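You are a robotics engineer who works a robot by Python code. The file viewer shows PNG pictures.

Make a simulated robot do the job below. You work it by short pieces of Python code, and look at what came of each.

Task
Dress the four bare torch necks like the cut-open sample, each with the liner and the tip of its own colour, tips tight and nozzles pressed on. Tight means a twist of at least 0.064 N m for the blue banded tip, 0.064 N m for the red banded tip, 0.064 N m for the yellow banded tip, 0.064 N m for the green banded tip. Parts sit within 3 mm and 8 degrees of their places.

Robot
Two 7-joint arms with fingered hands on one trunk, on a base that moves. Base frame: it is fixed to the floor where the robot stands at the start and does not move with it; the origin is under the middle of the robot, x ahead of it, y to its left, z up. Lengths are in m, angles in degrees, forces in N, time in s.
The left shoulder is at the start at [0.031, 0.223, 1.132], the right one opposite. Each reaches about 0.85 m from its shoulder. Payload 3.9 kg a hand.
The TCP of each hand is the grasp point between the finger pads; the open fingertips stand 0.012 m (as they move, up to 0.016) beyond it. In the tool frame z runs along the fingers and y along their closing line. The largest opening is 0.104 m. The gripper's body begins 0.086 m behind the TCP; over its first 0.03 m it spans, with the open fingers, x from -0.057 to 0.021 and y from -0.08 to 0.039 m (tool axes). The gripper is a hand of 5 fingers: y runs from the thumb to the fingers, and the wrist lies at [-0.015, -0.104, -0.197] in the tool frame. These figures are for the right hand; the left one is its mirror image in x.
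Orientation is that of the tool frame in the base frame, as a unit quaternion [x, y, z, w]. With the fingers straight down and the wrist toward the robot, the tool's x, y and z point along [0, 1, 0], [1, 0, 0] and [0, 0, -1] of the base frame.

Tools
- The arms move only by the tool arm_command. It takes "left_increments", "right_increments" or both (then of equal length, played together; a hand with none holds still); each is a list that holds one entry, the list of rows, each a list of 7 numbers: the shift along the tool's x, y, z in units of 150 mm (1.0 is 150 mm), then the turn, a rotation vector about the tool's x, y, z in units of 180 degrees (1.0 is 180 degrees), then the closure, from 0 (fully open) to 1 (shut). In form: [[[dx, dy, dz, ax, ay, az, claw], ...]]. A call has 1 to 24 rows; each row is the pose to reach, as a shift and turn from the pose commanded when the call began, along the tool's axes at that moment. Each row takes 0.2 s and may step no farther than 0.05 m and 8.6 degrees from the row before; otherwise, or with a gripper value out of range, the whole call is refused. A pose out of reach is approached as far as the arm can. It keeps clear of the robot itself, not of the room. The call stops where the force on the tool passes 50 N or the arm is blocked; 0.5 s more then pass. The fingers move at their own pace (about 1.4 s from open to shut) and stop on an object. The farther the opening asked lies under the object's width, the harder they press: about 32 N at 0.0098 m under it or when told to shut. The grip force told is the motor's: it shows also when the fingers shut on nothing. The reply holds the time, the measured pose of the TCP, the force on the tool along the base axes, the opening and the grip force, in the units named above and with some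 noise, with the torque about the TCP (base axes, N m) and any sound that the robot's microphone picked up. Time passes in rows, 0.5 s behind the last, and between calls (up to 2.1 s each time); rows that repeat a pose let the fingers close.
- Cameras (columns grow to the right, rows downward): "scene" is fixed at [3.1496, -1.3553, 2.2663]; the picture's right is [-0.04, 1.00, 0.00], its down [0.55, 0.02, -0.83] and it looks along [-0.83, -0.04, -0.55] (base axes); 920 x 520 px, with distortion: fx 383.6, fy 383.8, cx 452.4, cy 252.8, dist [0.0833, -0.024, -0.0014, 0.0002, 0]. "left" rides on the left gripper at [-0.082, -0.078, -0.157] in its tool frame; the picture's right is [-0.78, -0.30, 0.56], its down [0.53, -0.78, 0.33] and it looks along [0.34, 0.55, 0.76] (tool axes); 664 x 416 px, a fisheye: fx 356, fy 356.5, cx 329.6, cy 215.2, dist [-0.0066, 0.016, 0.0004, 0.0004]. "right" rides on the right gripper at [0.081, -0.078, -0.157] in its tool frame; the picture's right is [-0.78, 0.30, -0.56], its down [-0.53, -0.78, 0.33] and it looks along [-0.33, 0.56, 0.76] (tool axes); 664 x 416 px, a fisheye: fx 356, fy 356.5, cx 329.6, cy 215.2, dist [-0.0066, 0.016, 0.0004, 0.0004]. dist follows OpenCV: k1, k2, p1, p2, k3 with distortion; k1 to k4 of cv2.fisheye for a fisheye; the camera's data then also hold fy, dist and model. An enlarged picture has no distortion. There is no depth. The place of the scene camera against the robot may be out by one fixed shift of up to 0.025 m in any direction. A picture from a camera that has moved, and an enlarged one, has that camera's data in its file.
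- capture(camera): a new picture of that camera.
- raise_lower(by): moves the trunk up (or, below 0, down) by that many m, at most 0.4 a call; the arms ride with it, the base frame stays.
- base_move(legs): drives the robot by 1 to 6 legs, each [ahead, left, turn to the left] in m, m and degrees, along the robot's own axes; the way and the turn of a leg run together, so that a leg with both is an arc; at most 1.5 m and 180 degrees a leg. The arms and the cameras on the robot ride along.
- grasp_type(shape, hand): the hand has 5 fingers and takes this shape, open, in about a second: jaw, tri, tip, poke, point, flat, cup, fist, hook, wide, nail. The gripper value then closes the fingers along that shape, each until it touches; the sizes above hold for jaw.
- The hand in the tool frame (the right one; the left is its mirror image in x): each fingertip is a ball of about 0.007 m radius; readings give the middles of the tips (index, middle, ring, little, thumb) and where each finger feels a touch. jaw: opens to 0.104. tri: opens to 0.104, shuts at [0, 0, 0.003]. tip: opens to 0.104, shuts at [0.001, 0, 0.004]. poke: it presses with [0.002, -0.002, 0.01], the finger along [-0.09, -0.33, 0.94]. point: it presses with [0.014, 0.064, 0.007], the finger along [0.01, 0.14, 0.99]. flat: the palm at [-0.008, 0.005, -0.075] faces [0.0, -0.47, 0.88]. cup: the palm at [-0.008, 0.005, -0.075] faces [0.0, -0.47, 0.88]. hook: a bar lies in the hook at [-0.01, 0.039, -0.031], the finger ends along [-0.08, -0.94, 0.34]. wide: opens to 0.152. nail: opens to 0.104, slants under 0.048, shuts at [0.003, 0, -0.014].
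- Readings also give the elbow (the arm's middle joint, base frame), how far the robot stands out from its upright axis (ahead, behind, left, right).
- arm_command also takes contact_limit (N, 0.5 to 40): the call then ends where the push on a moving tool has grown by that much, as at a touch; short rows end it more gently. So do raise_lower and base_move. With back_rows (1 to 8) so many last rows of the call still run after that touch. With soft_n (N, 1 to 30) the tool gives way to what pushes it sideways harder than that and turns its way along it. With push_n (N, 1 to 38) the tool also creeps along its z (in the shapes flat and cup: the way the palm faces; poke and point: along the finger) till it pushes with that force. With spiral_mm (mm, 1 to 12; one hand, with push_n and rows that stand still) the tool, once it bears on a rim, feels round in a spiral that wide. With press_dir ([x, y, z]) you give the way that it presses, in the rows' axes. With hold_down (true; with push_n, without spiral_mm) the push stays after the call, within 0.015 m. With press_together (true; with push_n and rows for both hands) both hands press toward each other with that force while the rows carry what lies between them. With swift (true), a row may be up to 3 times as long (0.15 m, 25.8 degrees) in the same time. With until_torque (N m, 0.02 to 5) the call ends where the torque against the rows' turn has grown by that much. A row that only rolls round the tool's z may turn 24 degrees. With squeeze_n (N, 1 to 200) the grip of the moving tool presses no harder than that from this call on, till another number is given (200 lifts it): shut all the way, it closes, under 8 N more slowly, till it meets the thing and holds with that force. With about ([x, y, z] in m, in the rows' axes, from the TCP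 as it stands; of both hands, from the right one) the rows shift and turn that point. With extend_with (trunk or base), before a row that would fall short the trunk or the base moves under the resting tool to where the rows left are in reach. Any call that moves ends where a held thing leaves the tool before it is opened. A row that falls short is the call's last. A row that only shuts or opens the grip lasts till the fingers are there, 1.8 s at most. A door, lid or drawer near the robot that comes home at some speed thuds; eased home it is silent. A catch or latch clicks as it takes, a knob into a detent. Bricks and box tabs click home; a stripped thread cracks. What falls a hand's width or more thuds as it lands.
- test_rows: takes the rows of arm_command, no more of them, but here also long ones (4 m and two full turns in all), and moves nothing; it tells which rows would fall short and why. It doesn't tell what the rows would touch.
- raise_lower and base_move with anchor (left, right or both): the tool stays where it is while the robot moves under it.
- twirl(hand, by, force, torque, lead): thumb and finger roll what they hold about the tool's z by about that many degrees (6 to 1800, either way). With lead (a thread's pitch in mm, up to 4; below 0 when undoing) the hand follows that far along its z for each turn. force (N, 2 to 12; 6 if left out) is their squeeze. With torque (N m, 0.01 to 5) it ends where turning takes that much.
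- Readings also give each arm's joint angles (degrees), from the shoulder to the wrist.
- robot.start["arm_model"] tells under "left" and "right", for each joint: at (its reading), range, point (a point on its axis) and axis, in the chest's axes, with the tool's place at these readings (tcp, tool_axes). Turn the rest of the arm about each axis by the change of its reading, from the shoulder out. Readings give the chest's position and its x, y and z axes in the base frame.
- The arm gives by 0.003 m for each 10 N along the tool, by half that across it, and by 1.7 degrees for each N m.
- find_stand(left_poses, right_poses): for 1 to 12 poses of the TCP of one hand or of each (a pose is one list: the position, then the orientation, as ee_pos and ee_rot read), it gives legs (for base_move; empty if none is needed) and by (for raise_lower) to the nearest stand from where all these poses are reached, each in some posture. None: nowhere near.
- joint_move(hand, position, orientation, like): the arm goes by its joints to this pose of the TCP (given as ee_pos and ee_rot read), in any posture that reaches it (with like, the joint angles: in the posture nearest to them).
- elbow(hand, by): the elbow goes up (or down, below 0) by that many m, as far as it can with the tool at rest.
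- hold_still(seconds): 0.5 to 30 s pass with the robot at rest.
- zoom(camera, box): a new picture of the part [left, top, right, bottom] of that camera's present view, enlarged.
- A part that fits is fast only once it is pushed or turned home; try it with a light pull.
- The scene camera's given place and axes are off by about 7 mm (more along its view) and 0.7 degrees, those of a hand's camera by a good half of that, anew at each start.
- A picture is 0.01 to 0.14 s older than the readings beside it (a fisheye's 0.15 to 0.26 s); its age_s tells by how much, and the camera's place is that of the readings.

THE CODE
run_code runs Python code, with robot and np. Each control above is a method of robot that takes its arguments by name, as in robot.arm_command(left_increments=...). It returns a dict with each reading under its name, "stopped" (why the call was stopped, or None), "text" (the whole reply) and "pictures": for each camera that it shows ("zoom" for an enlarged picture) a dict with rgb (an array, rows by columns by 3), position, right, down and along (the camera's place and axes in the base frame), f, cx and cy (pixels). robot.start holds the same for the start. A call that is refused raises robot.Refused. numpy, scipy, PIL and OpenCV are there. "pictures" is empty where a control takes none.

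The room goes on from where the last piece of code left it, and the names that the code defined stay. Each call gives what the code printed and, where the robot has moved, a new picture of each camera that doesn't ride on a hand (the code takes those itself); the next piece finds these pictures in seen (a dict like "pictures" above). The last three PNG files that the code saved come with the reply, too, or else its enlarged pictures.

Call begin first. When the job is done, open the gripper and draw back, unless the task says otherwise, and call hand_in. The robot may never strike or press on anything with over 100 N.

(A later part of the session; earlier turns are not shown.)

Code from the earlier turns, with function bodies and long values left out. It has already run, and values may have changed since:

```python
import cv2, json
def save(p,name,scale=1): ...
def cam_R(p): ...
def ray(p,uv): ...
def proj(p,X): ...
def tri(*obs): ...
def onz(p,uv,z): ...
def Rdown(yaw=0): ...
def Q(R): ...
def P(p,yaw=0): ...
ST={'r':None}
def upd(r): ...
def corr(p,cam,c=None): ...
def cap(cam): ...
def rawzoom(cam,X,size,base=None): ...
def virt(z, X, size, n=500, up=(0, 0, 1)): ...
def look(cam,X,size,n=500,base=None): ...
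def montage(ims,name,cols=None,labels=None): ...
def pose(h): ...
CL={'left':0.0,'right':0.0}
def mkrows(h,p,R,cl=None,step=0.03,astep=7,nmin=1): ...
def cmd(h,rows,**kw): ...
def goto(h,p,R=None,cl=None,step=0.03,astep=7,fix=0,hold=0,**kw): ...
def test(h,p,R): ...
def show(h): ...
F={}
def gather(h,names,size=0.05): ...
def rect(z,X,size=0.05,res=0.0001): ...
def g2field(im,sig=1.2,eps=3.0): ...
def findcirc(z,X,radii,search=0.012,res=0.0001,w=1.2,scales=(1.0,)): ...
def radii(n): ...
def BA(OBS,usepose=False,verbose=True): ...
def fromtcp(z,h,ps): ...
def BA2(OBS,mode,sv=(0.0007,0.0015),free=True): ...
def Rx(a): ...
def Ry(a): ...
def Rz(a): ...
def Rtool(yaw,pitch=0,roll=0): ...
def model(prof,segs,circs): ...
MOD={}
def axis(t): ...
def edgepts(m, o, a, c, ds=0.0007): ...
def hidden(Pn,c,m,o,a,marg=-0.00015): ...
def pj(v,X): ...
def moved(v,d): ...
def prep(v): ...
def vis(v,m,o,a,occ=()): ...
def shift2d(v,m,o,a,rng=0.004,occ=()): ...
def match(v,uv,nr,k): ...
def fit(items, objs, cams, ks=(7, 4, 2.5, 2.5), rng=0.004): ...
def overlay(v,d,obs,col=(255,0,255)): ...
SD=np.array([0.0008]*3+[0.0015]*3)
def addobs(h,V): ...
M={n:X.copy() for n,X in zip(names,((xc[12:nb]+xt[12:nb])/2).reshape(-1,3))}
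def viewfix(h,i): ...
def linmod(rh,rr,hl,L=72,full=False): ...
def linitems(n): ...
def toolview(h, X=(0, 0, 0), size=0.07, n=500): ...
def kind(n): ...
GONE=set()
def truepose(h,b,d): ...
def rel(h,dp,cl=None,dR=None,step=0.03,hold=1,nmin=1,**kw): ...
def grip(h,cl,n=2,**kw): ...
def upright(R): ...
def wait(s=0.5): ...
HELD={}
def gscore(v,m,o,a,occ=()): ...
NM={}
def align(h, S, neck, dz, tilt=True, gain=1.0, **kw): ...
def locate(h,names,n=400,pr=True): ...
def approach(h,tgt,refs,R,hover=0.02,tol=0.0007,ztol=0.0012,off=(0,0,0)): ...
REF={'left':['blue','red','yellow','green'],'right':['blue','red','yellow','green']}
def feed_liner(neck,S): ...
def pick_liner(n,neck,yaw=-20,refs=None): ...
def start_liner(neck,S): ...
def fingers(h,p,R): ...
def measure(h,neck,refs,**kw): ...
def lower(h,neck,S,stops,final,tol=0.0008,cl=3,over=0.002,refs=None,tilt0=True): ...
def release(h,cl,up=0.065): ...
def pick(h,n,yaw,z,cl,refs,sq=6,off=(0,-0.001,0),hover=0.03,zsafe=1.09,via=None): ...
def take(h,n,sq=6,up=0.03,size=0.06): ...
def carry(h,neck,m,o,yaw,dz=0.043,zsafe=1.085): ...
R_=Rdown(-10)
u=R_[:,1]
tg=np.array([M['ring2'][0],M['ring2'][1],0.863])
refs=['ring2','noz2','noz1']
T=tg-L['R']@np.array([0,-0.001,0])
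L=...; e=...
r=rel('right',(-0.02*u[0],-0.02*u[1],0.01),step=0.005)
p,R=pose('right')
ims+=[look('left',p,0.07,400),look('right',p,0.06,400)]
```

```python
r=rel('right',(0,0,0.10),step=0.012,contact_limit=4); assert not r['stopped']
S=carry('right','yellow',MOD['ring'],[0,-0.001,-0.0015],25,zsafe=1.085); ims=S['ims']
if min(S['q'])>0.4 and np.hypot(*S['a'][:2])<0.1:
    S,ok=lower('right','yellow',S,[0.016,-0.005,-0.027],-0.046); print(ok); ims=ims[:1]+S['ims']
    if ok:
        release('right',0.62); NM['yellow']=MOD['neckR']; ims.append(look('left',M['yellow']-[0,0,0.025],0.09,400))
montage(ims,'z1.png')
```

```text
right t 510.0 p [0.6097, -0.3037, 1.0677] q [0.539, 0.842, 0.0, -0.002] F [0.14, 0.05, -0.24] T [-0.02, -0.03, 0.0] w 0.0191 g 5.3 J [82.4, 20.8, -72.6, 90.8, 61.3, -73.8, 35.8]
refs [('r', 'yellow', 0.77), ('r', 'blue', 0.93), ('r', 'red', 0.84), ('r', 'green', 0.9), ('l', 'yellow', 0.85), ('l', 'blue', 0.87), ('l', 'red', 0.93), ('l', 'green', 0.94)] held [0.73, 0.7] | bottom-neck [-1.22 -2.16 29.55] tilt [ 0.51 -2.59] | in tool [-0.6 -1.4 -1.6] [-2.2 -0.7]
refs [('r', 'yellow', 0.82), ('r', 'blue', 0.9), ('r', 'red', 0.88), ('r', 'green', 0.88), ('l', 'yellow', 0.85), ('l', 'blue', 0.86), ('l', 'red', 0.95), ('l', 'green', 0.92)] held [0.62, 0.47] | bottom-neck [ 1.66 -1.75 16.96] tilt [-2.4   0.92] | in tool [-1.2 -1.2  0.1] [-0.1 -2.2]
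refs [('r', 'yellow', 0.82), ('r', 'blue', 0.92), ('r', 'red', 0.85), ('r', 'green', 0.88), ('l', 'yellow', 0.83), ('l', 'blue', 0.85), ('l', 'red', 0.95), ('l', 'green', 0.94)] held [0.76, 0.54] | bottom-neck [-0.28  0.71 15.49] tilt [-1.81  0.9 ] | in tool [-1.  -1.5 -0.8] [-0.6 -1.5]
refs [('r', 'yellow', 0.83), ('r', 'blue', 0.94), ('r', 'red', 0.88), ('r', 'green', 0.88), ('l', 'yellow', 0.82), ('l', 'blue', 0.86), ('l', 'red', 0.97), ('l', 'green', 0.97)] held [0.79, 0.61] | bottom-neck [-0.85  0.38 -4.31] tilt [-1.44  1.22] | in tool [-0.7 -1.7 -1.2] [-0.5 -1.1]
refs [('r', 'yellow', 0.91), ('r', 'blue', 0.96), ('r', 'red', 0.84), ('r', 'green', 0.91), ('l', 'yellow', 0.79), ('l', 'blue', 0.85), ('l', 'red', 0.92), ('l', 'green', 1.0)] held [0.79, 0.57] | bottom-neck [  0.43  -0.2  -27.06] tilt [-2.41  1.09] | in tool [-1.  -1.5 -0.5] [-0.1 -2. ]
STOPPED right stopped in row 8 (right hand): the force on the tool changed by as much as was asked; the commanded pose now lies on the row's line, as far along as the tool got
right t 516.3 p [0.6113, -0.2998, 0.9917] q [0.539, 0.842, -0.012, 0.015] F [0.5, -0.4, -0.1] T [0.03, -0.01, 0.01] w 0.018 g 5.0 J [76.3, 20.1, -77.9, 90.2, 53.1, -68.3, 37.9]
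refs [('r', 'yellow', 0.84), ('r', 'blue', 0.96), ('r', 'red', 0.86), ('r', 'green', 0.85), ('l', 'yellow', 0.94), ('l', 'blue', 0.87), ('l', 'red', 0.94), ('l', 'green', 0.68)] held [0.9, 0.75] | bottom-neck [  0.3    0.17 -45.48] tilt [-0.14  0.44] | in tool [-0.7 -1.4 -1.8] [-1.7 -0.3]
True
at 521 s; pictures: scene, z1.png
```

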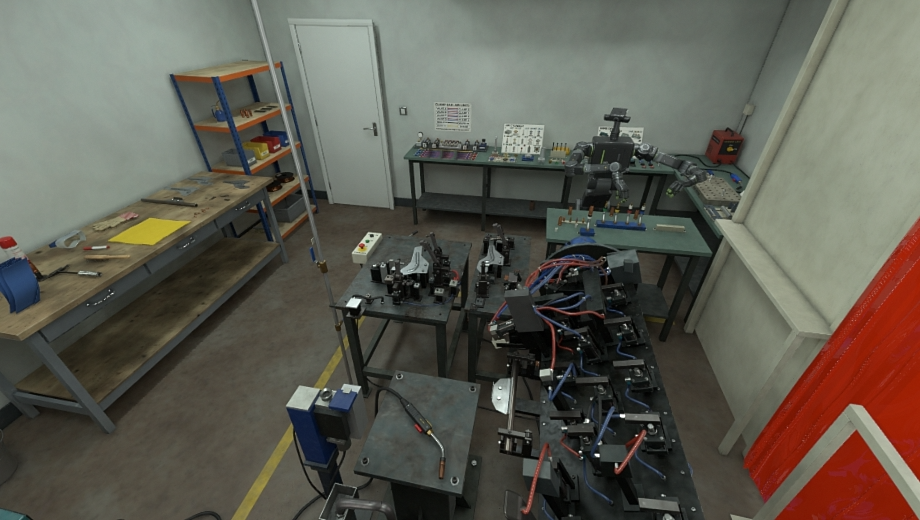

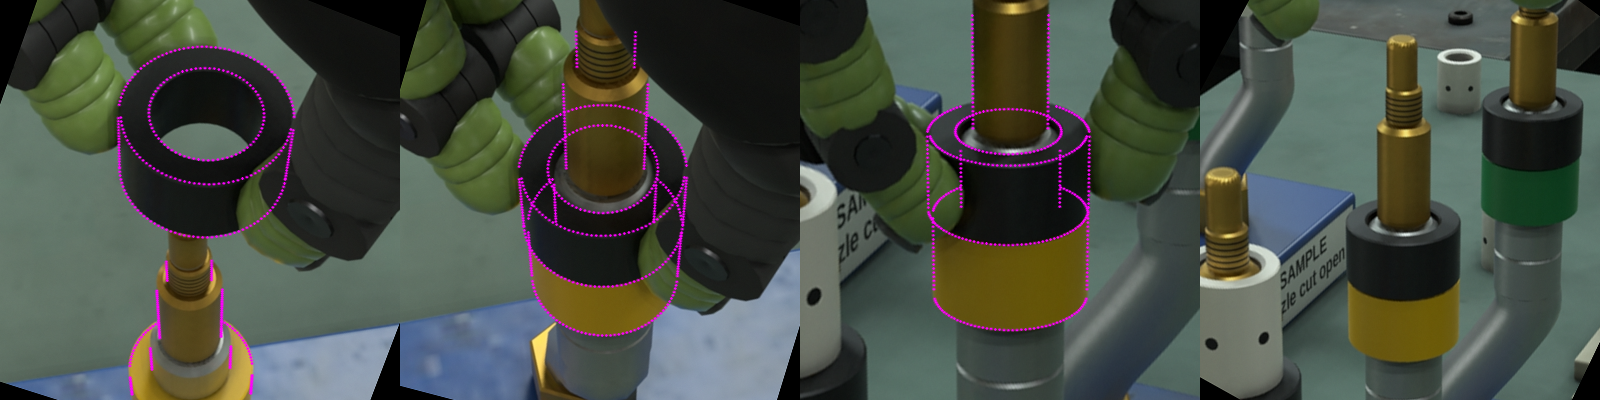

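```python
def pick(h,n,yaw,z,cl,refs,sq=6,off=(0,-0.001,0),hover=0.03,zsafe=1.10,tol=0.0013):
    p,R=pose(h); goto(h,[p[0],p[1],max(p[2],zsafe)],R,cl=cl)
    R_=Rdown(yaw); tg=np.array([M[n][0],M[n][1],z])
    t=test(h,[tg[0],tg[1],zsafe],R_); assert 'every row' in t, t
    goto(h,[tg[0],tg[1],zsafe],R_,cl=cl)
    t=test(h,tg,R_); assert 'every row' in t, t
    goto(h,tg+[0,0,hover+0.06],R_,step=0.02)
    L=approach(h,tg,[n]+refs,R_,hover=hover,tol=tol,ztol=0.001,off=off); show(h); print(ST['r'].get(h+'_touch'))
    return L
def tipmod(rt=2.6,hc=12,rb=5.2): return model([(0,rt),(-hc,rb),(-18,rb),(-18.01,5.8),(-38.5,5.8)],[(-0.5,rt+(rb-rt)*.5/hc,-hc+.5,rb-(rb-rt)*.5/hc),(-hc-0.5,rb,-17,rb)],[(0,rt,'full'),(0,0.75,'full')])
MOD['tip']=tipmod()
L=pick('right','d4',-20,0.868,0.70,['tipY','tipB','noz4','d3','green'])
ims=[L['ims'][0],take('right','d4')]
S=carry('right','yellow',MOD['d'],[0,-0.001,-0.0055],25,dz=0.048,zsafe=1.10); ims+=S['ims'][1:]
if max(S['q'])>0.6 and np.hypot(*S['a'][:2])<0.1:
    S,ok=lower('right','yellow',S,[0.016,-0.003],-0.032,over=0.003); print(ok); ims+=S['ims']
    if ok:
        release('right',0.68,up=0.05); NM['yellow']=MOD['neckD']; ims.append(look('left',M['yellow']-[0,0,0.025],0.09,400))
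montage(ims,'z1.png',3)
```

```text
locate right [('d4', 0.87), ('tipY', 0.69), ('tipB', 0.46), ('noz4', 0.3), ('d3', 0.03)] d [-0.3 -0.4  3.7] true [ 0.6412 -0.5769  0.903 ] ax [0.03 0.03]
locate right [('d4', 0.87), ('tipY', 0.59), ('tipB', 0.41), ('noz4', 0.25), ('d3', 0.01)] d [1.  0.6 0.1] true [ 0.6435 -0.575   0.8676] ax [ 0.37 -0.04]
approach err [-1.28 -0.05  0.45]
right t 530.0 p [0.6446, -0.5739, 0.8674] q [0.82, 0.573, 0.001, 0.002] F [0.9, -0.4, 0.4] T [0.02, 0.02, -0.01] w 0.0317 g 0.2 J [63.8, 39.4, -77.4, 79.2, 37.8, -60.5, 62.6]
None
[[0.0054, 0.0074, 0.0034], [-0.0065, 0.0076, 0.0045], None, None, [0.0004, -0.0089, 0.0028]] 4.1 0.0098 [0.06, 0.06, 0.13]
[[0.006, 0.0073, 0.0044], [-0.0049, 0.0069, 0.004], None, None, [0.0004, -0.0105, 0.0032]]
right t 540.4 p [0.6129, -0.3028, 1.0712] q [0.539, 0.842, 0.001, 0.001] F [-0.01, -0.31, 0.04] T [-0.03, 0.02, 0.0] w 0.0117 g 4.4 J [82.4, 20.3, -71.9, 90.3, 60.9, -74.4, 35.5]
refs [('r', 'yellow', 0.81), ('r', 'blue', 0.93), ('r', 'red', 0.82), ('r', 'green', 0.89), ('l', 'yellow', 0.91), ('l', 'blue', 0.87), ('l', 'red', 0.93), ('l', 'green', 0.94)] held [0.69, 0.89] | bottom-neck [ 0.9  -0.59 31.13] tilt [-0.14  0.86] | in tool [ 0.7 -0.8 -7. ] [0.9 0.4]
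refs [('r', 'yellow', 0.82), ('r', 'blue', 0.93), ('r', 'red', 0.88), ('r', 'green', 0.9), ('l', 'yellow', 0.92), ('l', 'blue', 0.87), ('l', 'red', 0.95), ('l', 'green', 0.93)] held [0.69, 0.93] | bottom-neck [-0.01 -0.14 16.2 ] tilt [0.34 1.17] | in tool [ 0.7 -0.9 -7. ] [1. 1.]
refs [('r', 'yellow', 0.89), ('r', 'blue', 0.93), ('r', 'red', 0.86), ('r', 'green', 0.88), ('l', 'yellow', 0.91), ('l', 'blue', 0.87), ('l', 'red', 0.95), ('l', 'green', 0.95)] held [0.52, 0.75] | bottom-neck [-2.21  0.96 -0.29] tilt [2.49 2.09] | in tool [ 1.  -0.4 -6.3] [0.9 3.3]
refs [('r', 'yellow', 0.87), ('r', 'blue', 0.92), ('r', 'red', 0.87), ('r', 'green', 0.84), ('l', 'yellow', 0.92), ('l', 'blue', 0.85), ('l', 'red', 0.95), ('l', 'green', 0.94)] held [0.7, 0.89] | bottom-neck [-1.24  0.3  -2.48] tilt [0.82 1.84] | in tool [ 1.4 -0.7 -7.3] [1.4 1.6]
refs [('r', 'yellow', 0.87), ('r', 'blue', 0.92), ('r', 'red', 0.86), ('r', 'green', 0.88), ('l', 'yellow', 0.88), ('l', 'blue', 0.85), ('l', 'red', 0.94), ('l', 'green', 0.94)] held [0.71, 0.92] | bottom-neck [ 1.48 -0.71 -4.5 ] tilt [-0.17  1.31] | in tool [ 1.3 -0.9 -7. ] [1.4 0.6]
STOPPED right stopped in row 12 (right hand): the force on the tool changed by as much as was asked; the commanded pose now lies on the row's line, as far along as the tool got
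right t 547.4 p [0.6131, -0.303, 1.0098] q [0.54, 0.842, 0.001, -0.001] F [-1.7, 0.1, 1.9] T [0.01, -0.01, -0.01] w 0.0106 g 4.8 J [77.3, 21.0, -75.8, 90.3, 56.1, -68.6, 36.8]
refs [('r', 'yellow', 0.95), ('r', 'blue', 0.94), ('r', 'red', 0.87), ('r', 'green', 0.9), ('l', 'yellow', 0.95), ('l', 'blue', 0.87), ('l', 'red', 0.95), ('l', 'green', 0.93)] held [0.92, 0.83] | bottom-neck [  0.63  -0.26 -31.29] tilt [-0.74  1.29] | in tool [ 1.7 -1.8 -7.7] [ 1.6 -0. ]
True
at 552 s; pictures: scene, z1.png
```

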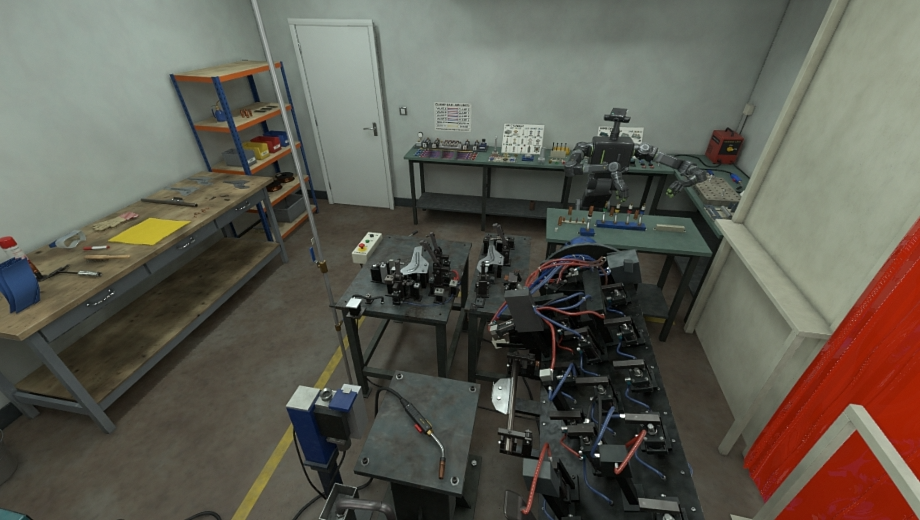

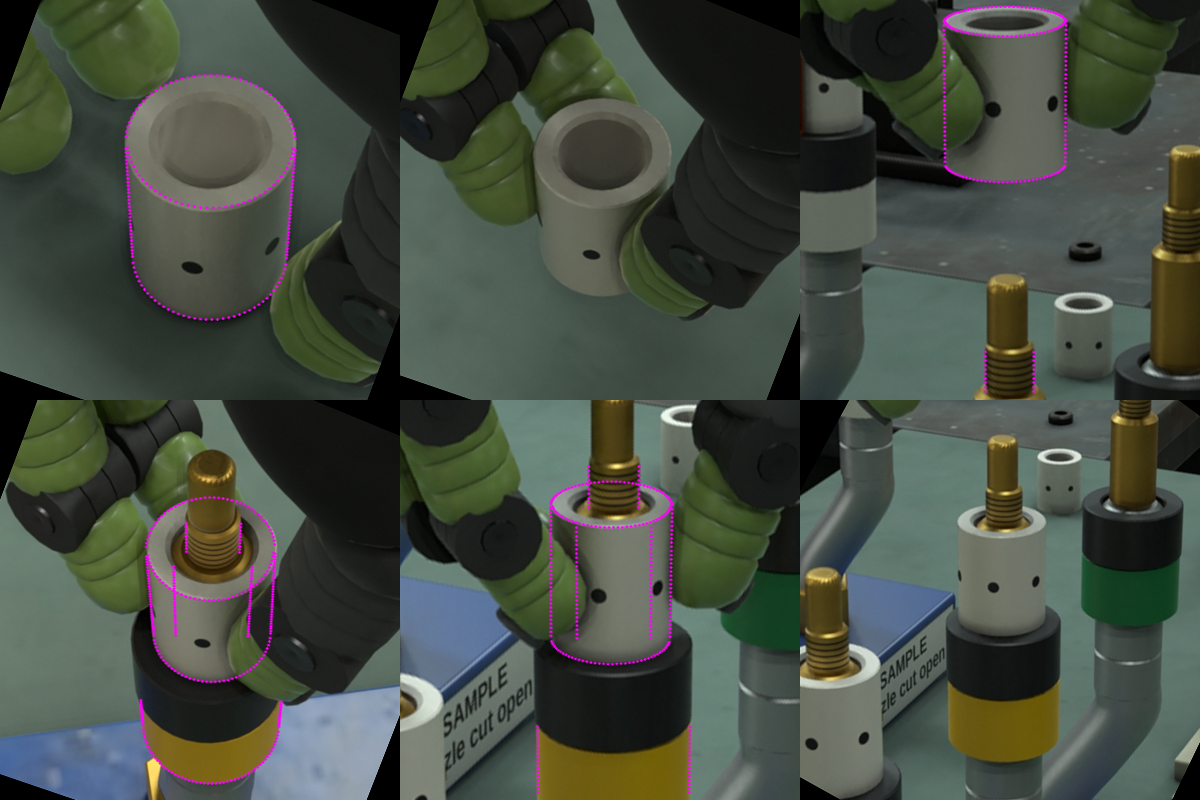

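```python
p,R=pose('right'); goto('right',[p[0],p[1],1.10],R); goto('right',(0.60,-0.62,1.10),Rdown(-10))
L=pick('right','d3',-22,0.869,0.70,['noz4','tipR','tipG','tipB'],zsafe=1.06)
ims=[L['ims'][0],take('right','d3')]
rel('right',(0,0,0.08),step=0.02); goto('right',(0.60,-0.62,1.09),Rdown(-10),step=0.025)
S=carry('right','green',MOD['d'],[0,-0.001,-0.0045],25,dz=0.048,zsafe=1.10); ims+=S['ims'][1:]
if max(S['q'])>0.6 and np.hypot(*S['a'][:2])<0.1:
    S,ok=lower('right','green',S,[0.016,-0.003],-0.032,over=0.003); print(ok); ims+=S['ims']
    if ok:
        release('right',0.68,up=0.05); NM['green']=MOD['neckD']; ims.append(look('left',M['green']-[0,0,0.025],0.09,400))
montage(ims,'z1.png',3)
```

```text
locate right [('d3', 0.95)] d [ 1.4 -5.   0.7] true [ 0.6942 -0.7293  0.9   ] ax [-0.42  1.14]
locate right [('d3', 0.89)] d [0.3 0.1 2.8] true [ 0.6955 -0.7249  0.8748] ax [ 0.13 -0.04]
locate right [('d3', 0.91)] d [-0.1  0.9  1. ] true [ 0.6961 -0.727   0.8686] ax [0.19 0.09]
approach err [0.14 0.65 0.37]
right t 562.6 p [0.6947, -0.7269, 0.8667] q [0.829, 0.559, 0.0, 0.0] F [-0.4, -0.3, -0.5] T [0.01, 0.0, 0.01] w 0.0295 g 0.1 J [66.7, 34.8, -69.5, 42.5, 55.3, -45.8, 28.2]
None
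[[0.0043, 0.0103, 0.0044], [-0.0051, 0.0099, 0.0038], None, None, [0.0011, -0.0087, 0.0031]] 5.4 0.0114 [-0.1, 0.02, 0.14]
[[0.0054, 0.0108, 0.0041], [-0.0076, 0.0079, 0.0043], None, None, [0.0005, -0.0072, 0.0027]]
right t 574.2 p [0.596, -0.3804, 1.0764] q [0.538, 0.843, 0.001, 0.0] F [0.18, -0.13, -0.17] T [0.02, 0.0, 0.0] w 0.0112 g 5.8 J [81.0, 32.5, -69.3, 97.7, 65.3, -73.9, 30.2]
refs [('r', 'green', 0.84), ('r', 'blue', 0.95), ('r', 'red', 0.81), ('r', 'yellow', 0.81), ('l', 'green', 0.94), ('l', 'blue', 0.82), ('l', 'red', 0.93), ('l', 'yellow', 0.91)] held [0.26, 0.52] | bottom-neck [-0.68  1.84 32.33] tilt [-1.89 -6.16] | in tool [-1.6 -1.2 -6. ] [-4.8 -4.1]
at 574 s; pictures: scene, z1.png
```

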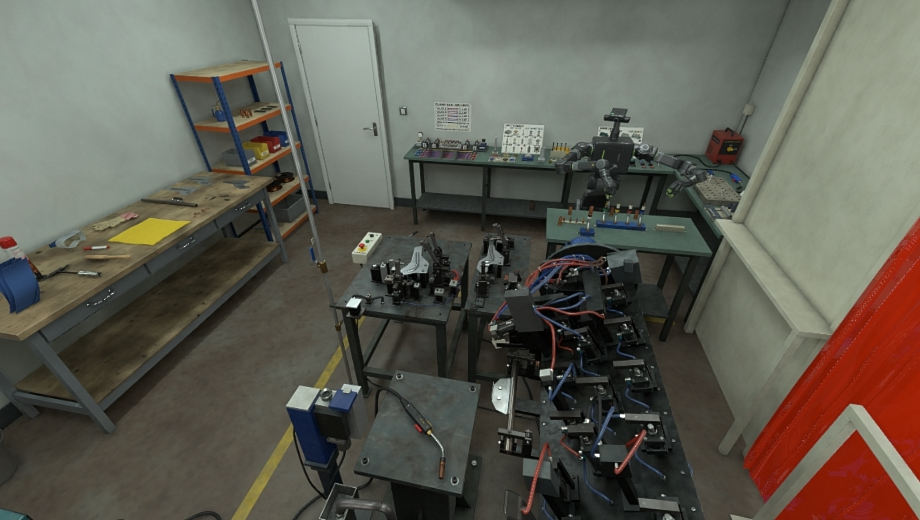

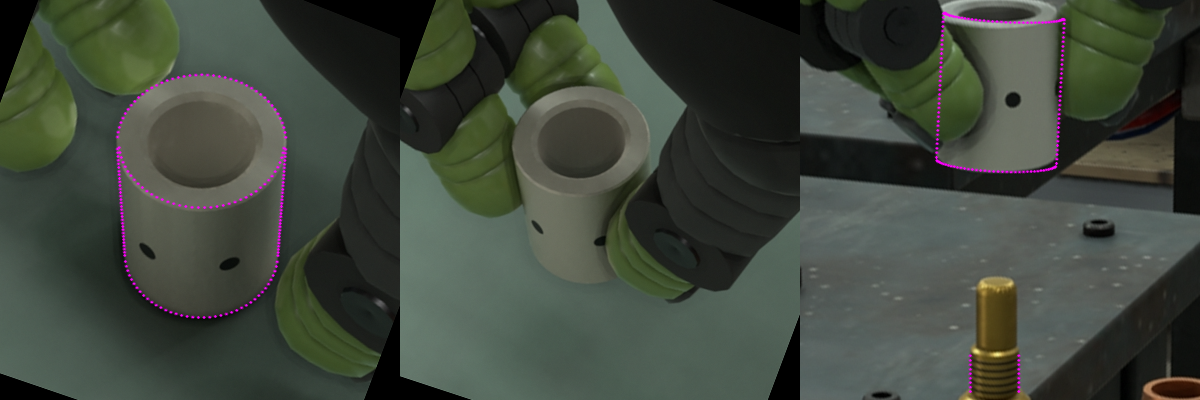

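```python
HELD['right']=dict(m=MOD['d'],o=np.array([0.0005,0.001,-0.007]),a=np.array([0,0,-1.]))
S=measure('right','green',REF,n=400,size=0.075); S=measure('right','green',REF,n=400,size=0.075); ims=S['ims']
if min(S['q'])>0.6 and np.hypot(*S['a'][:2])<0.1:
    S,ok=lower('right','green',S,[0.016,-0.003],-0.032,over=0.003); print(ok); ims+=S['ims'][:1]
    if ok:
        release('right',0.68,up=0.05); NM['green']=MOD['neckD']; ims.append(look('left',M['green']-[0,0,0.025],0.09,400))
montage(ims,'z1.png')
```

```text
refs [('r', 'green', 0.85), ('r', 'blue', 0.95), ('r', 'red', 0.82), ('r', 'yellow', 0.81), ('l', 'green', 0.93), ('l', 'blue', 0.79), ('l', 'red', 0.93), ('l', 'yellow', 0.91)] held [0.61, 0.85] | bottom-neck [-0.53  1.33 33.68] tilt [-1.15  3.65] | in tool [ 1.5  0.7 -7.4] [3.8 0.6]
refs [('r', 'green', 0.85), ('r', 'blue', 0.96), ('r', 'red', 0.82), ('r', 'yellow', 0.81), ('l', 'green', 0.93), ('l', 'blue', 0.83), ('l', 'red', 0.94), ('l', 'yellow', 0.91)] held [0.61, 0.91] | bottom-neck [-0.51  1.15 33.7 ] tilt [-1.19  4.01] | in tool [ 1.4  0.7 -7.4] [4.1 0.8]
refs [('r', 'green', 0.84), ('r', 'blue', 0.93), ('r', 'red', 0.92), ('r', 'yellow', 0.89), ('l', 'green', 0.94), ('l', 'blue', 0.85), ('l', 'red', 0.94), ('l', 'yellow', 0.83)] held [0.57, 0.87] | bottom-neck [ 0.59 -0.37 17.12] tilt [-0.1   0.14] | in tool [ 1.3  0.9 -7. ] [3.9 0.8]
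refs [('r', 'green', 0.92), ('r', 'blue', 0.93), ('r', 'red', 0.95), ('r', 'yellow', 0.95), ('l', 'green', 0.93), ('l', 'blue', 0.85), ('l', 'red', 0.94), ('l', 'yellow', 0.86)] held [0.48, 0.81] | bottom-neck [ 0.03  0.14 -2.57] tilt [ 0.38 -0.13] | in tool [ 1.2  0.8 -6.9] [3.8 1.2]
STOPPED right stopped in row 11 (right hand): the force on the tool changed by as much as was asked; the commanded pose now lies on the row's line, as far along as the tool got
right t 579.0 p [0.5954, -0.3809, 1.012] q [0.538, 0.842, 0.024, -0.025] F [0.7, -2.8, -0.8] T [0.05, 0.03, -0.02] w 0.0112 g 6.3 J [73.3, 34.4, -70.7, 96.9, 62.6, -65.2, 29.6]
refs [('r', 'green', 0.93), ('r', 'blue', 0.75), ('r', 'red', 0.94), ('r', 'yellow', 0.9), ('l', 'green', 0.98), ('l', 'blue', 0.87), ('l', 'red', 0.94), ('l', 'yellow', 0.81)] held [0.94, 0.73] | bottom-neck [  0.16   0.44 -30.45] tilt [-1.14  0.76] | in tool [ 1.8  0.2 -7.5] [5.2 0.1]
False
at 579 s; pictures: scene, z1.png
```

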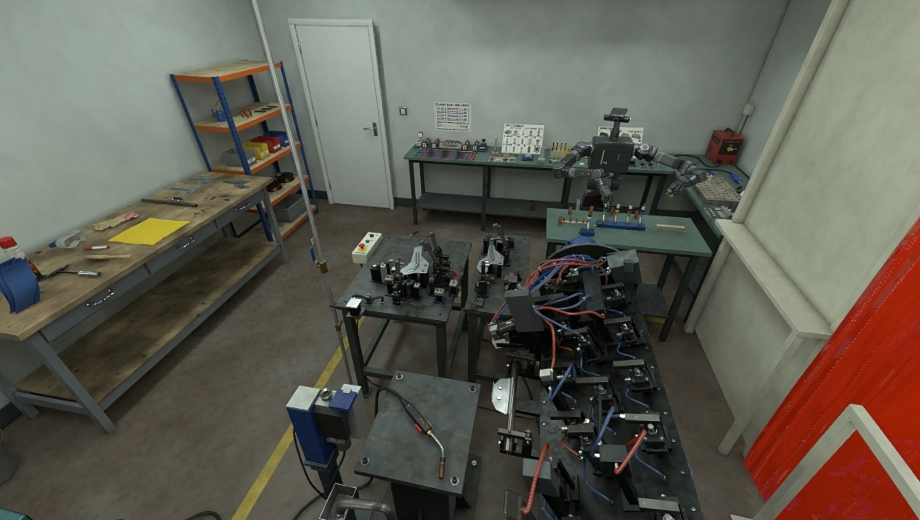

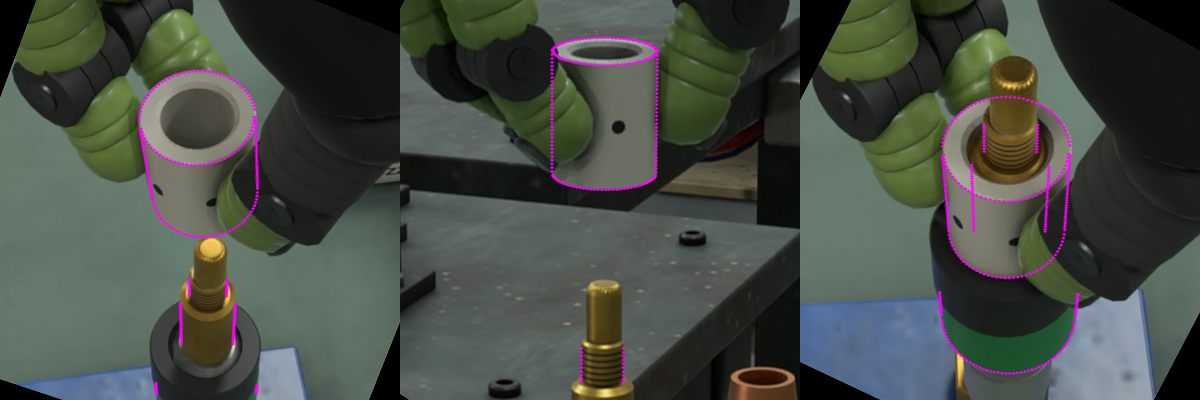

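```python
release('right',0.68,up=0.08); NM['green']=MOD['neckD']
ims=[look('left',(M['green']+M['yellow'])/2-[0,0,0.025],0.11,500)]
P_=(np.array((0.56,-0.62,1.02)),Rtool(10,35))
goto('right',(0.54,-0.58,1.10),Rdown(10)); print(test('right',*P_).split('\n')[0]); goto('right',*P_,hold=2); show('right')
b=cap('right'); 
VS2=look('right',F['sample']-[0,0,0.035],0.10,500,b); VT=look('right',M['tipY']-[0,0,0.02],0.06,500,b)
ims+=[VS2,VT]; montage(ims,'z1.png'); save(b,'right.png')
```

```text
every row is in reach
right t 588.2 p [0.5609, -0.6182, 1.0219] q [0.614, 0.731, 0.227, 0.195] F [0.25, 0.21, 0.24] T [-0.01, 0.01, 0.0] w 0.0321 g 0.1 J [43.2, 75.6, -56.5, 113.7, 18.3, -21.0, 60.5]
at 588 s; pictures: scene, z1.png, right.png
```

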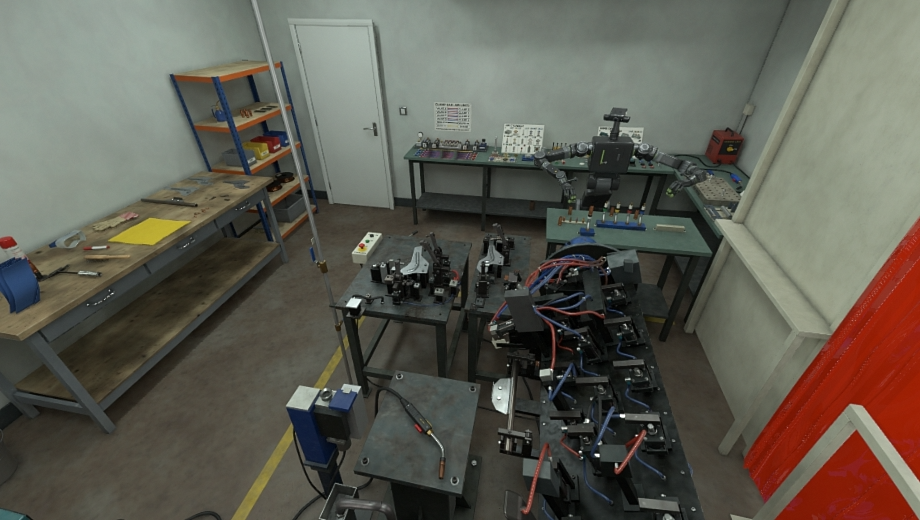

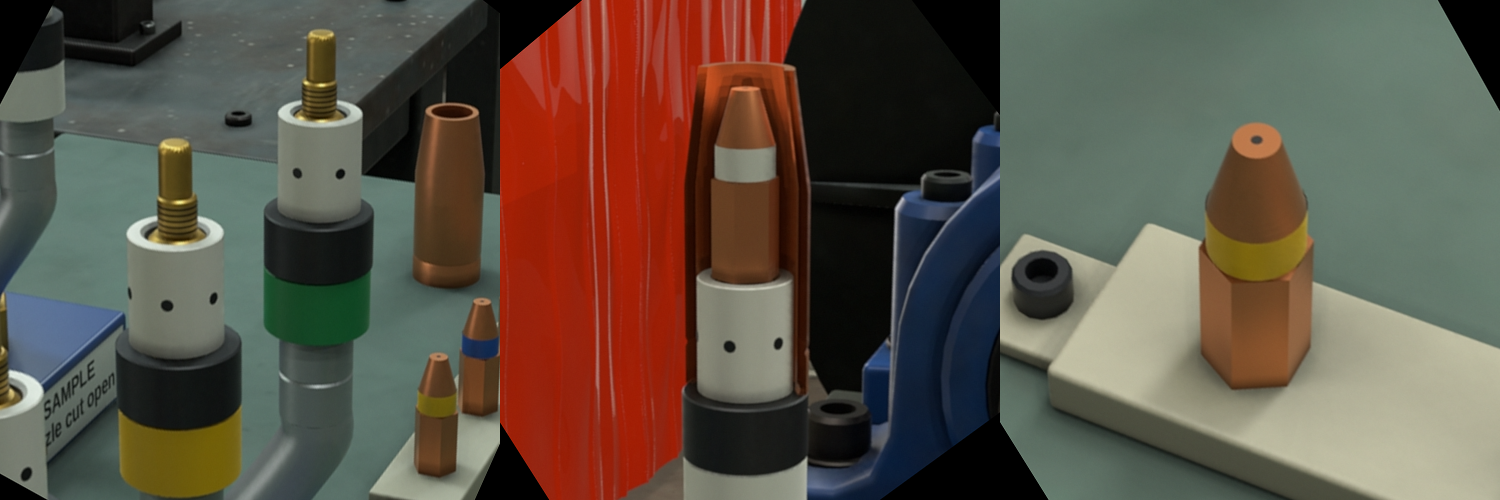

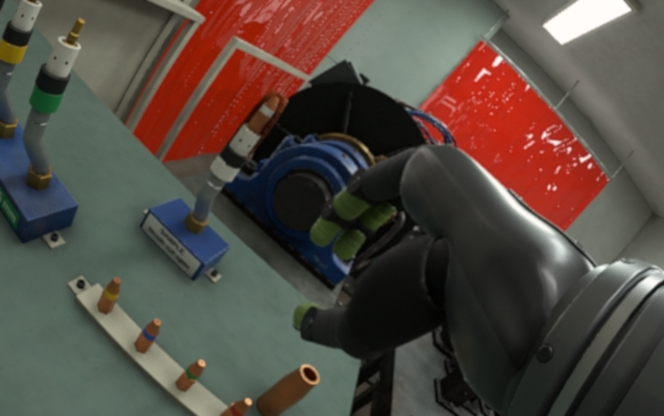

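```python
MOD['tip']=model([(0,2.9),(-12,6.05),(-18,6.05),(-18.01,6.0),(-38,6.0)],[(-0.5,3.03,-11.5,5.9),(-12.5,6.1,-17,6.1)],[(0,2.9,'full'),(0,0.75,'full'),(-12,6.1,'front'),(-18,6.1,'front')])
tips=['tipY','tipB','tipG','tipR']
goto('right',(0.53,-0.60,1.06),Rdown(-5)); goto('right',(0.51,-0.62,0.99),Rdown(-10),hold=2)
r=upd(robot.grasp_type(shape='tip',hand='right')); CL['right']=0
b=cap('right'); TV={n:look('right',M[n]-[0,0,0.02],0.05,400,b) for n in tips}
cams={'r':dict(d=np.zeros(6),sd=SD)}; objs={n:dict(m=MOD['tip'],o=M[n]) for n in tips}
items=[(TV[n],'r',n) for n in tips if TV[n] is not None]; print(fit(items,objs,cams),cams['r']['d'])
def hexpts(o,ang,c):
    Ps=[];Ts=[];rc=0.006/np.cos(np.pi/6)
    for k in range(6):
        a=np.radians(ang+60*k); nrm=np.array([np.cos(a),np.sin(a),0]); t=np.array([-np.sin(a),np.cos(a),0])
        if nrm@(c-o)/np.linalg.norm((c-o)[:2])>0.15:
            for s in np.linspace(-0.003,0.003,8): Ps.append(o+[0,0,-0.038]+nrm*0.006+t*s); Ts.append(t)
            for sg in (-1,1):
                for z in np.linspace(-0.036,-0.02,8): Ps.append(o+[0,0,z]+nrm*0.006+t*sg*rc/2); Ts.append(np.array([0,0,1.]))
    return np.array(Ps),np.array(Ts)
def hexang(v,o):
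    prep(v); best=[]
    for ang in np.arange(0,60,1.0):
        Pn,T=hexpts(o,ang,v['position']); uv=pj(v,Pn); t=pj(v,Pn+T*1e-4)-uv; t/=np.linalg.norm(t,axis=1)[:,None]; ij=np.clip(np.round(uv).astype(int),0,v['G'].shape[0]-1)
        best.append((v['G'][ij[:,1],ij[:,0]]*np.conj((-t[:,1]+1j*t[:,0])**2)).real.mean())
    return float(np.argmax(best)),max(best)
HEX={};ims=[]
for v,_,n in items:
    prep(v); vv=moved(v,cams['r']['d']); HEX[n],sc=hexang(vv,M[n]); print(n,HEX[n],sc)
    im=overlay(v,cams['r']['d'],[objs[n]])
    for u_,w_ in pj(vv,hexpts(M[n],HEX[n],vv['position'])[0]): cv2.circle(im,(int(u_),int(w_)),1,(0,255,255),-1)
    ims.append(im)
montage(ims,'z1.png')
```

```text
[('r', 'tipY', 0.69), ('r', 'tipB', 0.82), ('r', 'tipG', 0.8), ('r', 'tipR', 0.68)] [ 0.0026 -0.0002  0.0004  0.0011  0.007   0.0014]
tipY 19.0 0.6798776331289429
tipB 20.0 0.6277414671034546
tipG 21.0 0.6868762987588227
tipR 21.0 0.6860393152144508
at 592 s; pictures: scene, z1.png
```

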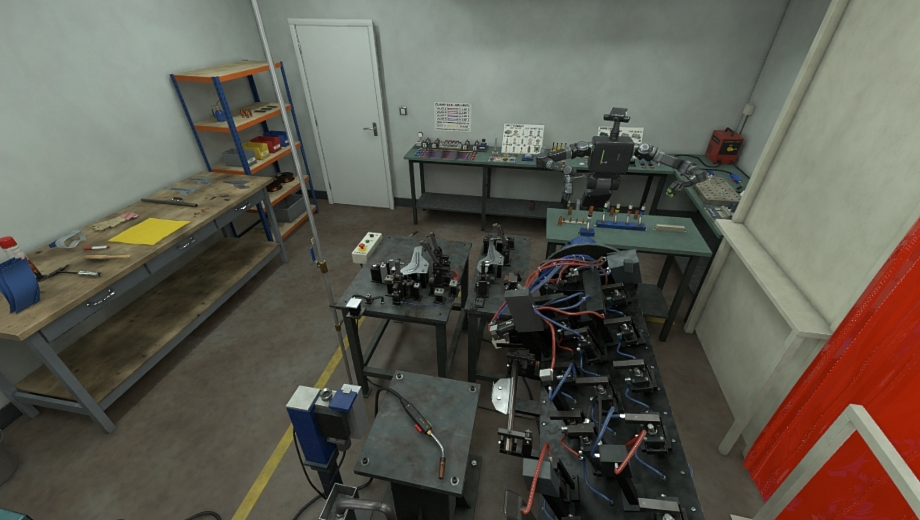

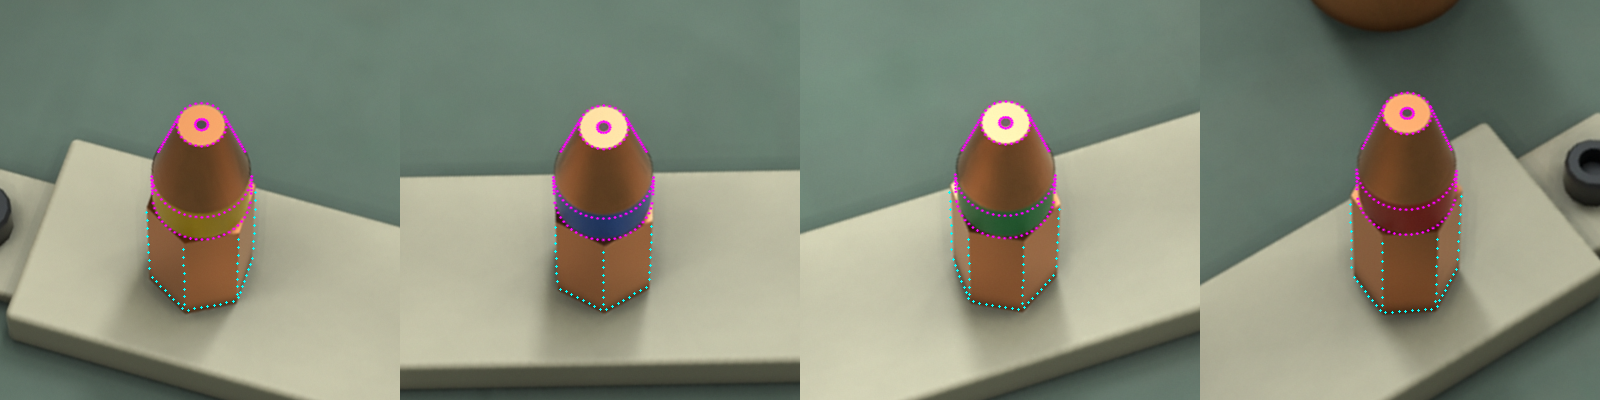

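```python
MOD['tipH']=model([(0,2.9),(-12,6.05),(-18,6.05),(-18.01,6.0),(-38,6.0)],[(-0.5,3.03,-11.5,5.9),(-12.5,6.1,-17,6.1),(-20,6.45,-37,6.45)],[(0,2.9,'full'),(-12,6.1,'front'),(-18,6.1,'front'),(-38,6.3,'front')])
L=pick('right','tipY',20,0.878,0.77,['tipB','tipG','green','noz3'],off=(0,0,0),hover=0.035,zsafe=1.02,tol=0.0008)
ims=[L['ims'][0]]
r=grip('right',1.0,3,squeeze_n=8); print(r.get('right_touch'),r['right_fingertips'],r['right_finger_force'],r['right_width'],r['right_mean force'])
ims.append(look('right',M['tipY']-[0,0,0.02],0.06,400))
r=rel('right',(0,0,0.03),step=0.004); GONE.add('tipY'); show('right'); print(r.get('right_touch'))
ims.append(look('right',M['tipY']-[0,0,0.01],0.09,400))
montage(ims,'z1.png')
```

```text
locate right [('tipY', 0.71), ('tipB', 0.68), ('tipG', 0.72)] d [0.3 1.6 4.8] true [ 0.5836 -0.5131  0.9194] ax [-0.02  0.14]
locate right [('tipY', 0.8), ('tipB', 0.08), ('tipG', 0.75)] d [-0.9 -2.7  0.3] true [ 0.5836 -0.5124  0.8769] ax [-0.02  0.65]
locate right [('tipY', 0.81), ('tipB', 0.13), ('tipG', 0.75)] d [-2.5 -0.9 -0. ] true [ 0.5836 -0.5118  0.8769] ax [0.07 0.69]
locate right [('tipY', 0.8), ('tipB', 0.03), ('tipG', 0.75)] d [-1.  -0.3  0.3] true [ 0.5842 -0.5141  0.8787] ax [0.02 0.68]
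locate right [('tipY', 0.74), ('tipB', 0.07), ('tipG', 0.75)] d [-1.7 -2.6  1.3] true [ 0.5845 -0.5132  0.8777] ax [-0.05  0.7 ]
approach err [-0.6   0.17  0.28]
right t 602.1 p [0.5852, -0.5132, 0.8779] q [0.574, 0.819, 0.001, -0.001] F [-0.7, -0.4, 0.5] T [0.04, -0.02, 0.01] w 0.02 g 0.1 J [57.5, 46.8, -70.8, 92.0, 56.2, -49.5, 19.6]
None
[[0.0016, 0.0061, 0.0036], None, None, None, [0.0005, -0.0053, 0.0026]] [[0.0008, 0.0107, 0.0044], [-0.0084, -0.0043, -0.0551], [-0.025, -0.0078, -0.0618], [-0.0361, -0.0069, -0.0676], [0.0002, -0.0108, 0.0027]] 8.3 0.0067 [-0.11, -0.02, 0.1]
right t 605.9 p [0.5839, -0.513, 0.9064] q [0.574, 0.819, 0.002, -0.001] F [-0.7, -0.4, 0.7] T [-0.02, 0.01, 0.01] w 0.0067 g 7.7 J [59.7, 47.9, -69.5, 94.8, 57.9, -53.0, 20.0]
[[0.0005, 0.0064, 0.0045], None, None, None, [-0.0004, -0.0065, 0.0038]]
at 606 s; pictures: scene, z1.png
```

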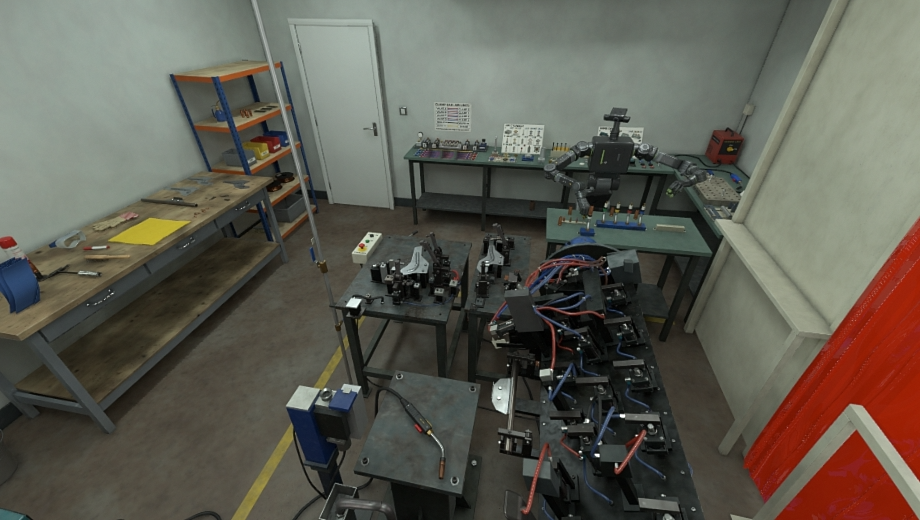

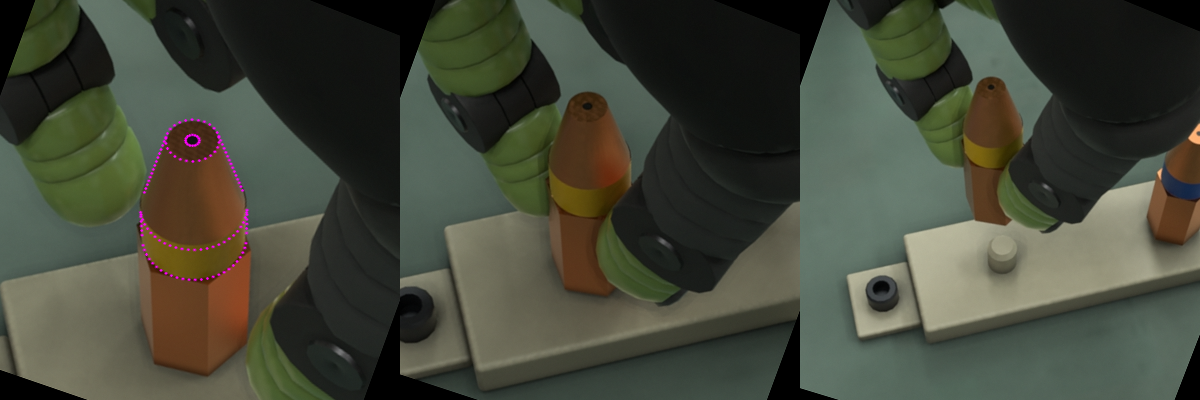

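```python
_edgepts=edgepts
def edgepts(m,o,a,c,ds=0.0007):
    Pn,T=_edgepts(m,o,a,c,ds)
    if m.get('hex') is None: return Pn,T
    rc=0.006/np.cos(np.pi/6); Ps=[Pn];Ts=[T]
    ex=np.array([1.,0,0]); ex=ex-a*(ex@a); ex/=np.linalg.norm(ex); ey=np.cross(a,ex)
    vaz=m['vaz'].setdefault(tuple(np.round(c/0.1+0.013).astype(int)),np.degrees(np.arctan2((c-o)[1],(c-o)[0])))
    cor=np.array([m['hex']+30+60*k for k in range(6)]); lat=np.sin(np.radians(cor-vaz))
    U=lambda d: np.cos(np.radians(d))*ex+np.sin(np.radians(d))*ey
    z=np.linspace(-0.0372,-0.019,26)
    for k in (lat.argmax(),lat.argmin()):
        Ps.append(o+z[:,None]*a+rc*U(cor[k])); Ts.append(np.tile(a,(len(z),1)))
    for k in range(6):
        d=m['hex']+60*k
        if np.cos(np.radians(d-vaz))>0.3:
            s=np.linspace(-0.003,0.003,9); Ps.append(o-0.038*a+0.006*U(d)+s[:,None]*U(d+90)); Ts.append(np.tile(U(d+90),(9,1)))
    return np.vstack(Ps),np.vstack(Ts)
def tipH(ang):
    m=model([(0,2.9),(-12,6.05),(-18,6.05),(-18.01,5.9),(-38,5.9)],[(-0.5,3.03,-11.5,5.9),(-12.5,6.1,-17,6.1)],[(0,2.9,'full'),(-12,6.1,'front'),(-18,6.1,'front')]); m['hex']=ang; m['vaz']={}; return m
def carry(h,neck,m,o,yaw,dz=0.043,zsafe=1.085):
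    p,R=pose(h); rel(h,(0,0,zsafe-p[2]),step=0.025)
    goto(h,[M[neck][0],M[neck][1],zsafe],Rdown(yaw),step=0.025); rel(h,(0,0,M[neck][2]+dz-zsafe),step=0.008,hold=3); show(h)
    HELD[h]=dict(m=m,o=np.array(o),a=np.array([0,0,-1.]))
    S=measure(h,neck,REF,n=440,size=0.085)
    return measure(h,neck,REF,n=440,size=0.085)
S=carry('right','yellow',tipH(20),[0,0,-0.018],20,dz=0.046,zsafe=1.09); montage(S['ims'],'z1.png')
```

```text
right t 611.9 p [0.6106, -0.2998, 1.0714] q [0.574, 0.819, 0.001, 0.001] F [-0.12, -0.11, -0.28] T [0.0, 0.0, 0.01] w 0.0057 g 7.9 J [81.9, 19.3, -71.1, 91.5, 57.3, -77.7, 41.2]
refs [('r', 'yellow', 0.81), ('r', 'blue', 0.92), ('r', 'red', 0.78), ('r', 'green', 0.79), ('l', 'yellow', 0.86), ('l', 'blue', 0.84), ('l', 'red', 0.9), ('l', 'green', 0.8)] held [0.64, 0.65] | bottom-neck [-0.47  1.18 27.33] tilt [1.41 0.85] | in tool [  1.3   0.3 -19.1] [0.3 1.8]
refs [('r', 'yellow', 0.82), ('r', 'blue', 0.92), ('r', 'red', 0.79), ('r', 'green', 0.79), ('l', 'yellow', 0.86), ('l', 'blue', 0.85), ('l', 'red', 0.9), ('l', 'green', 0.79)] held [0.62, 0.63] | bottom-neck [-0.48  1.13 27.27] tilt [1.5  0.79] | in tool [  1.2   0.3 -19.1] [0.3 1.9]
at 612 s; pictures: scene, z1.png
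```

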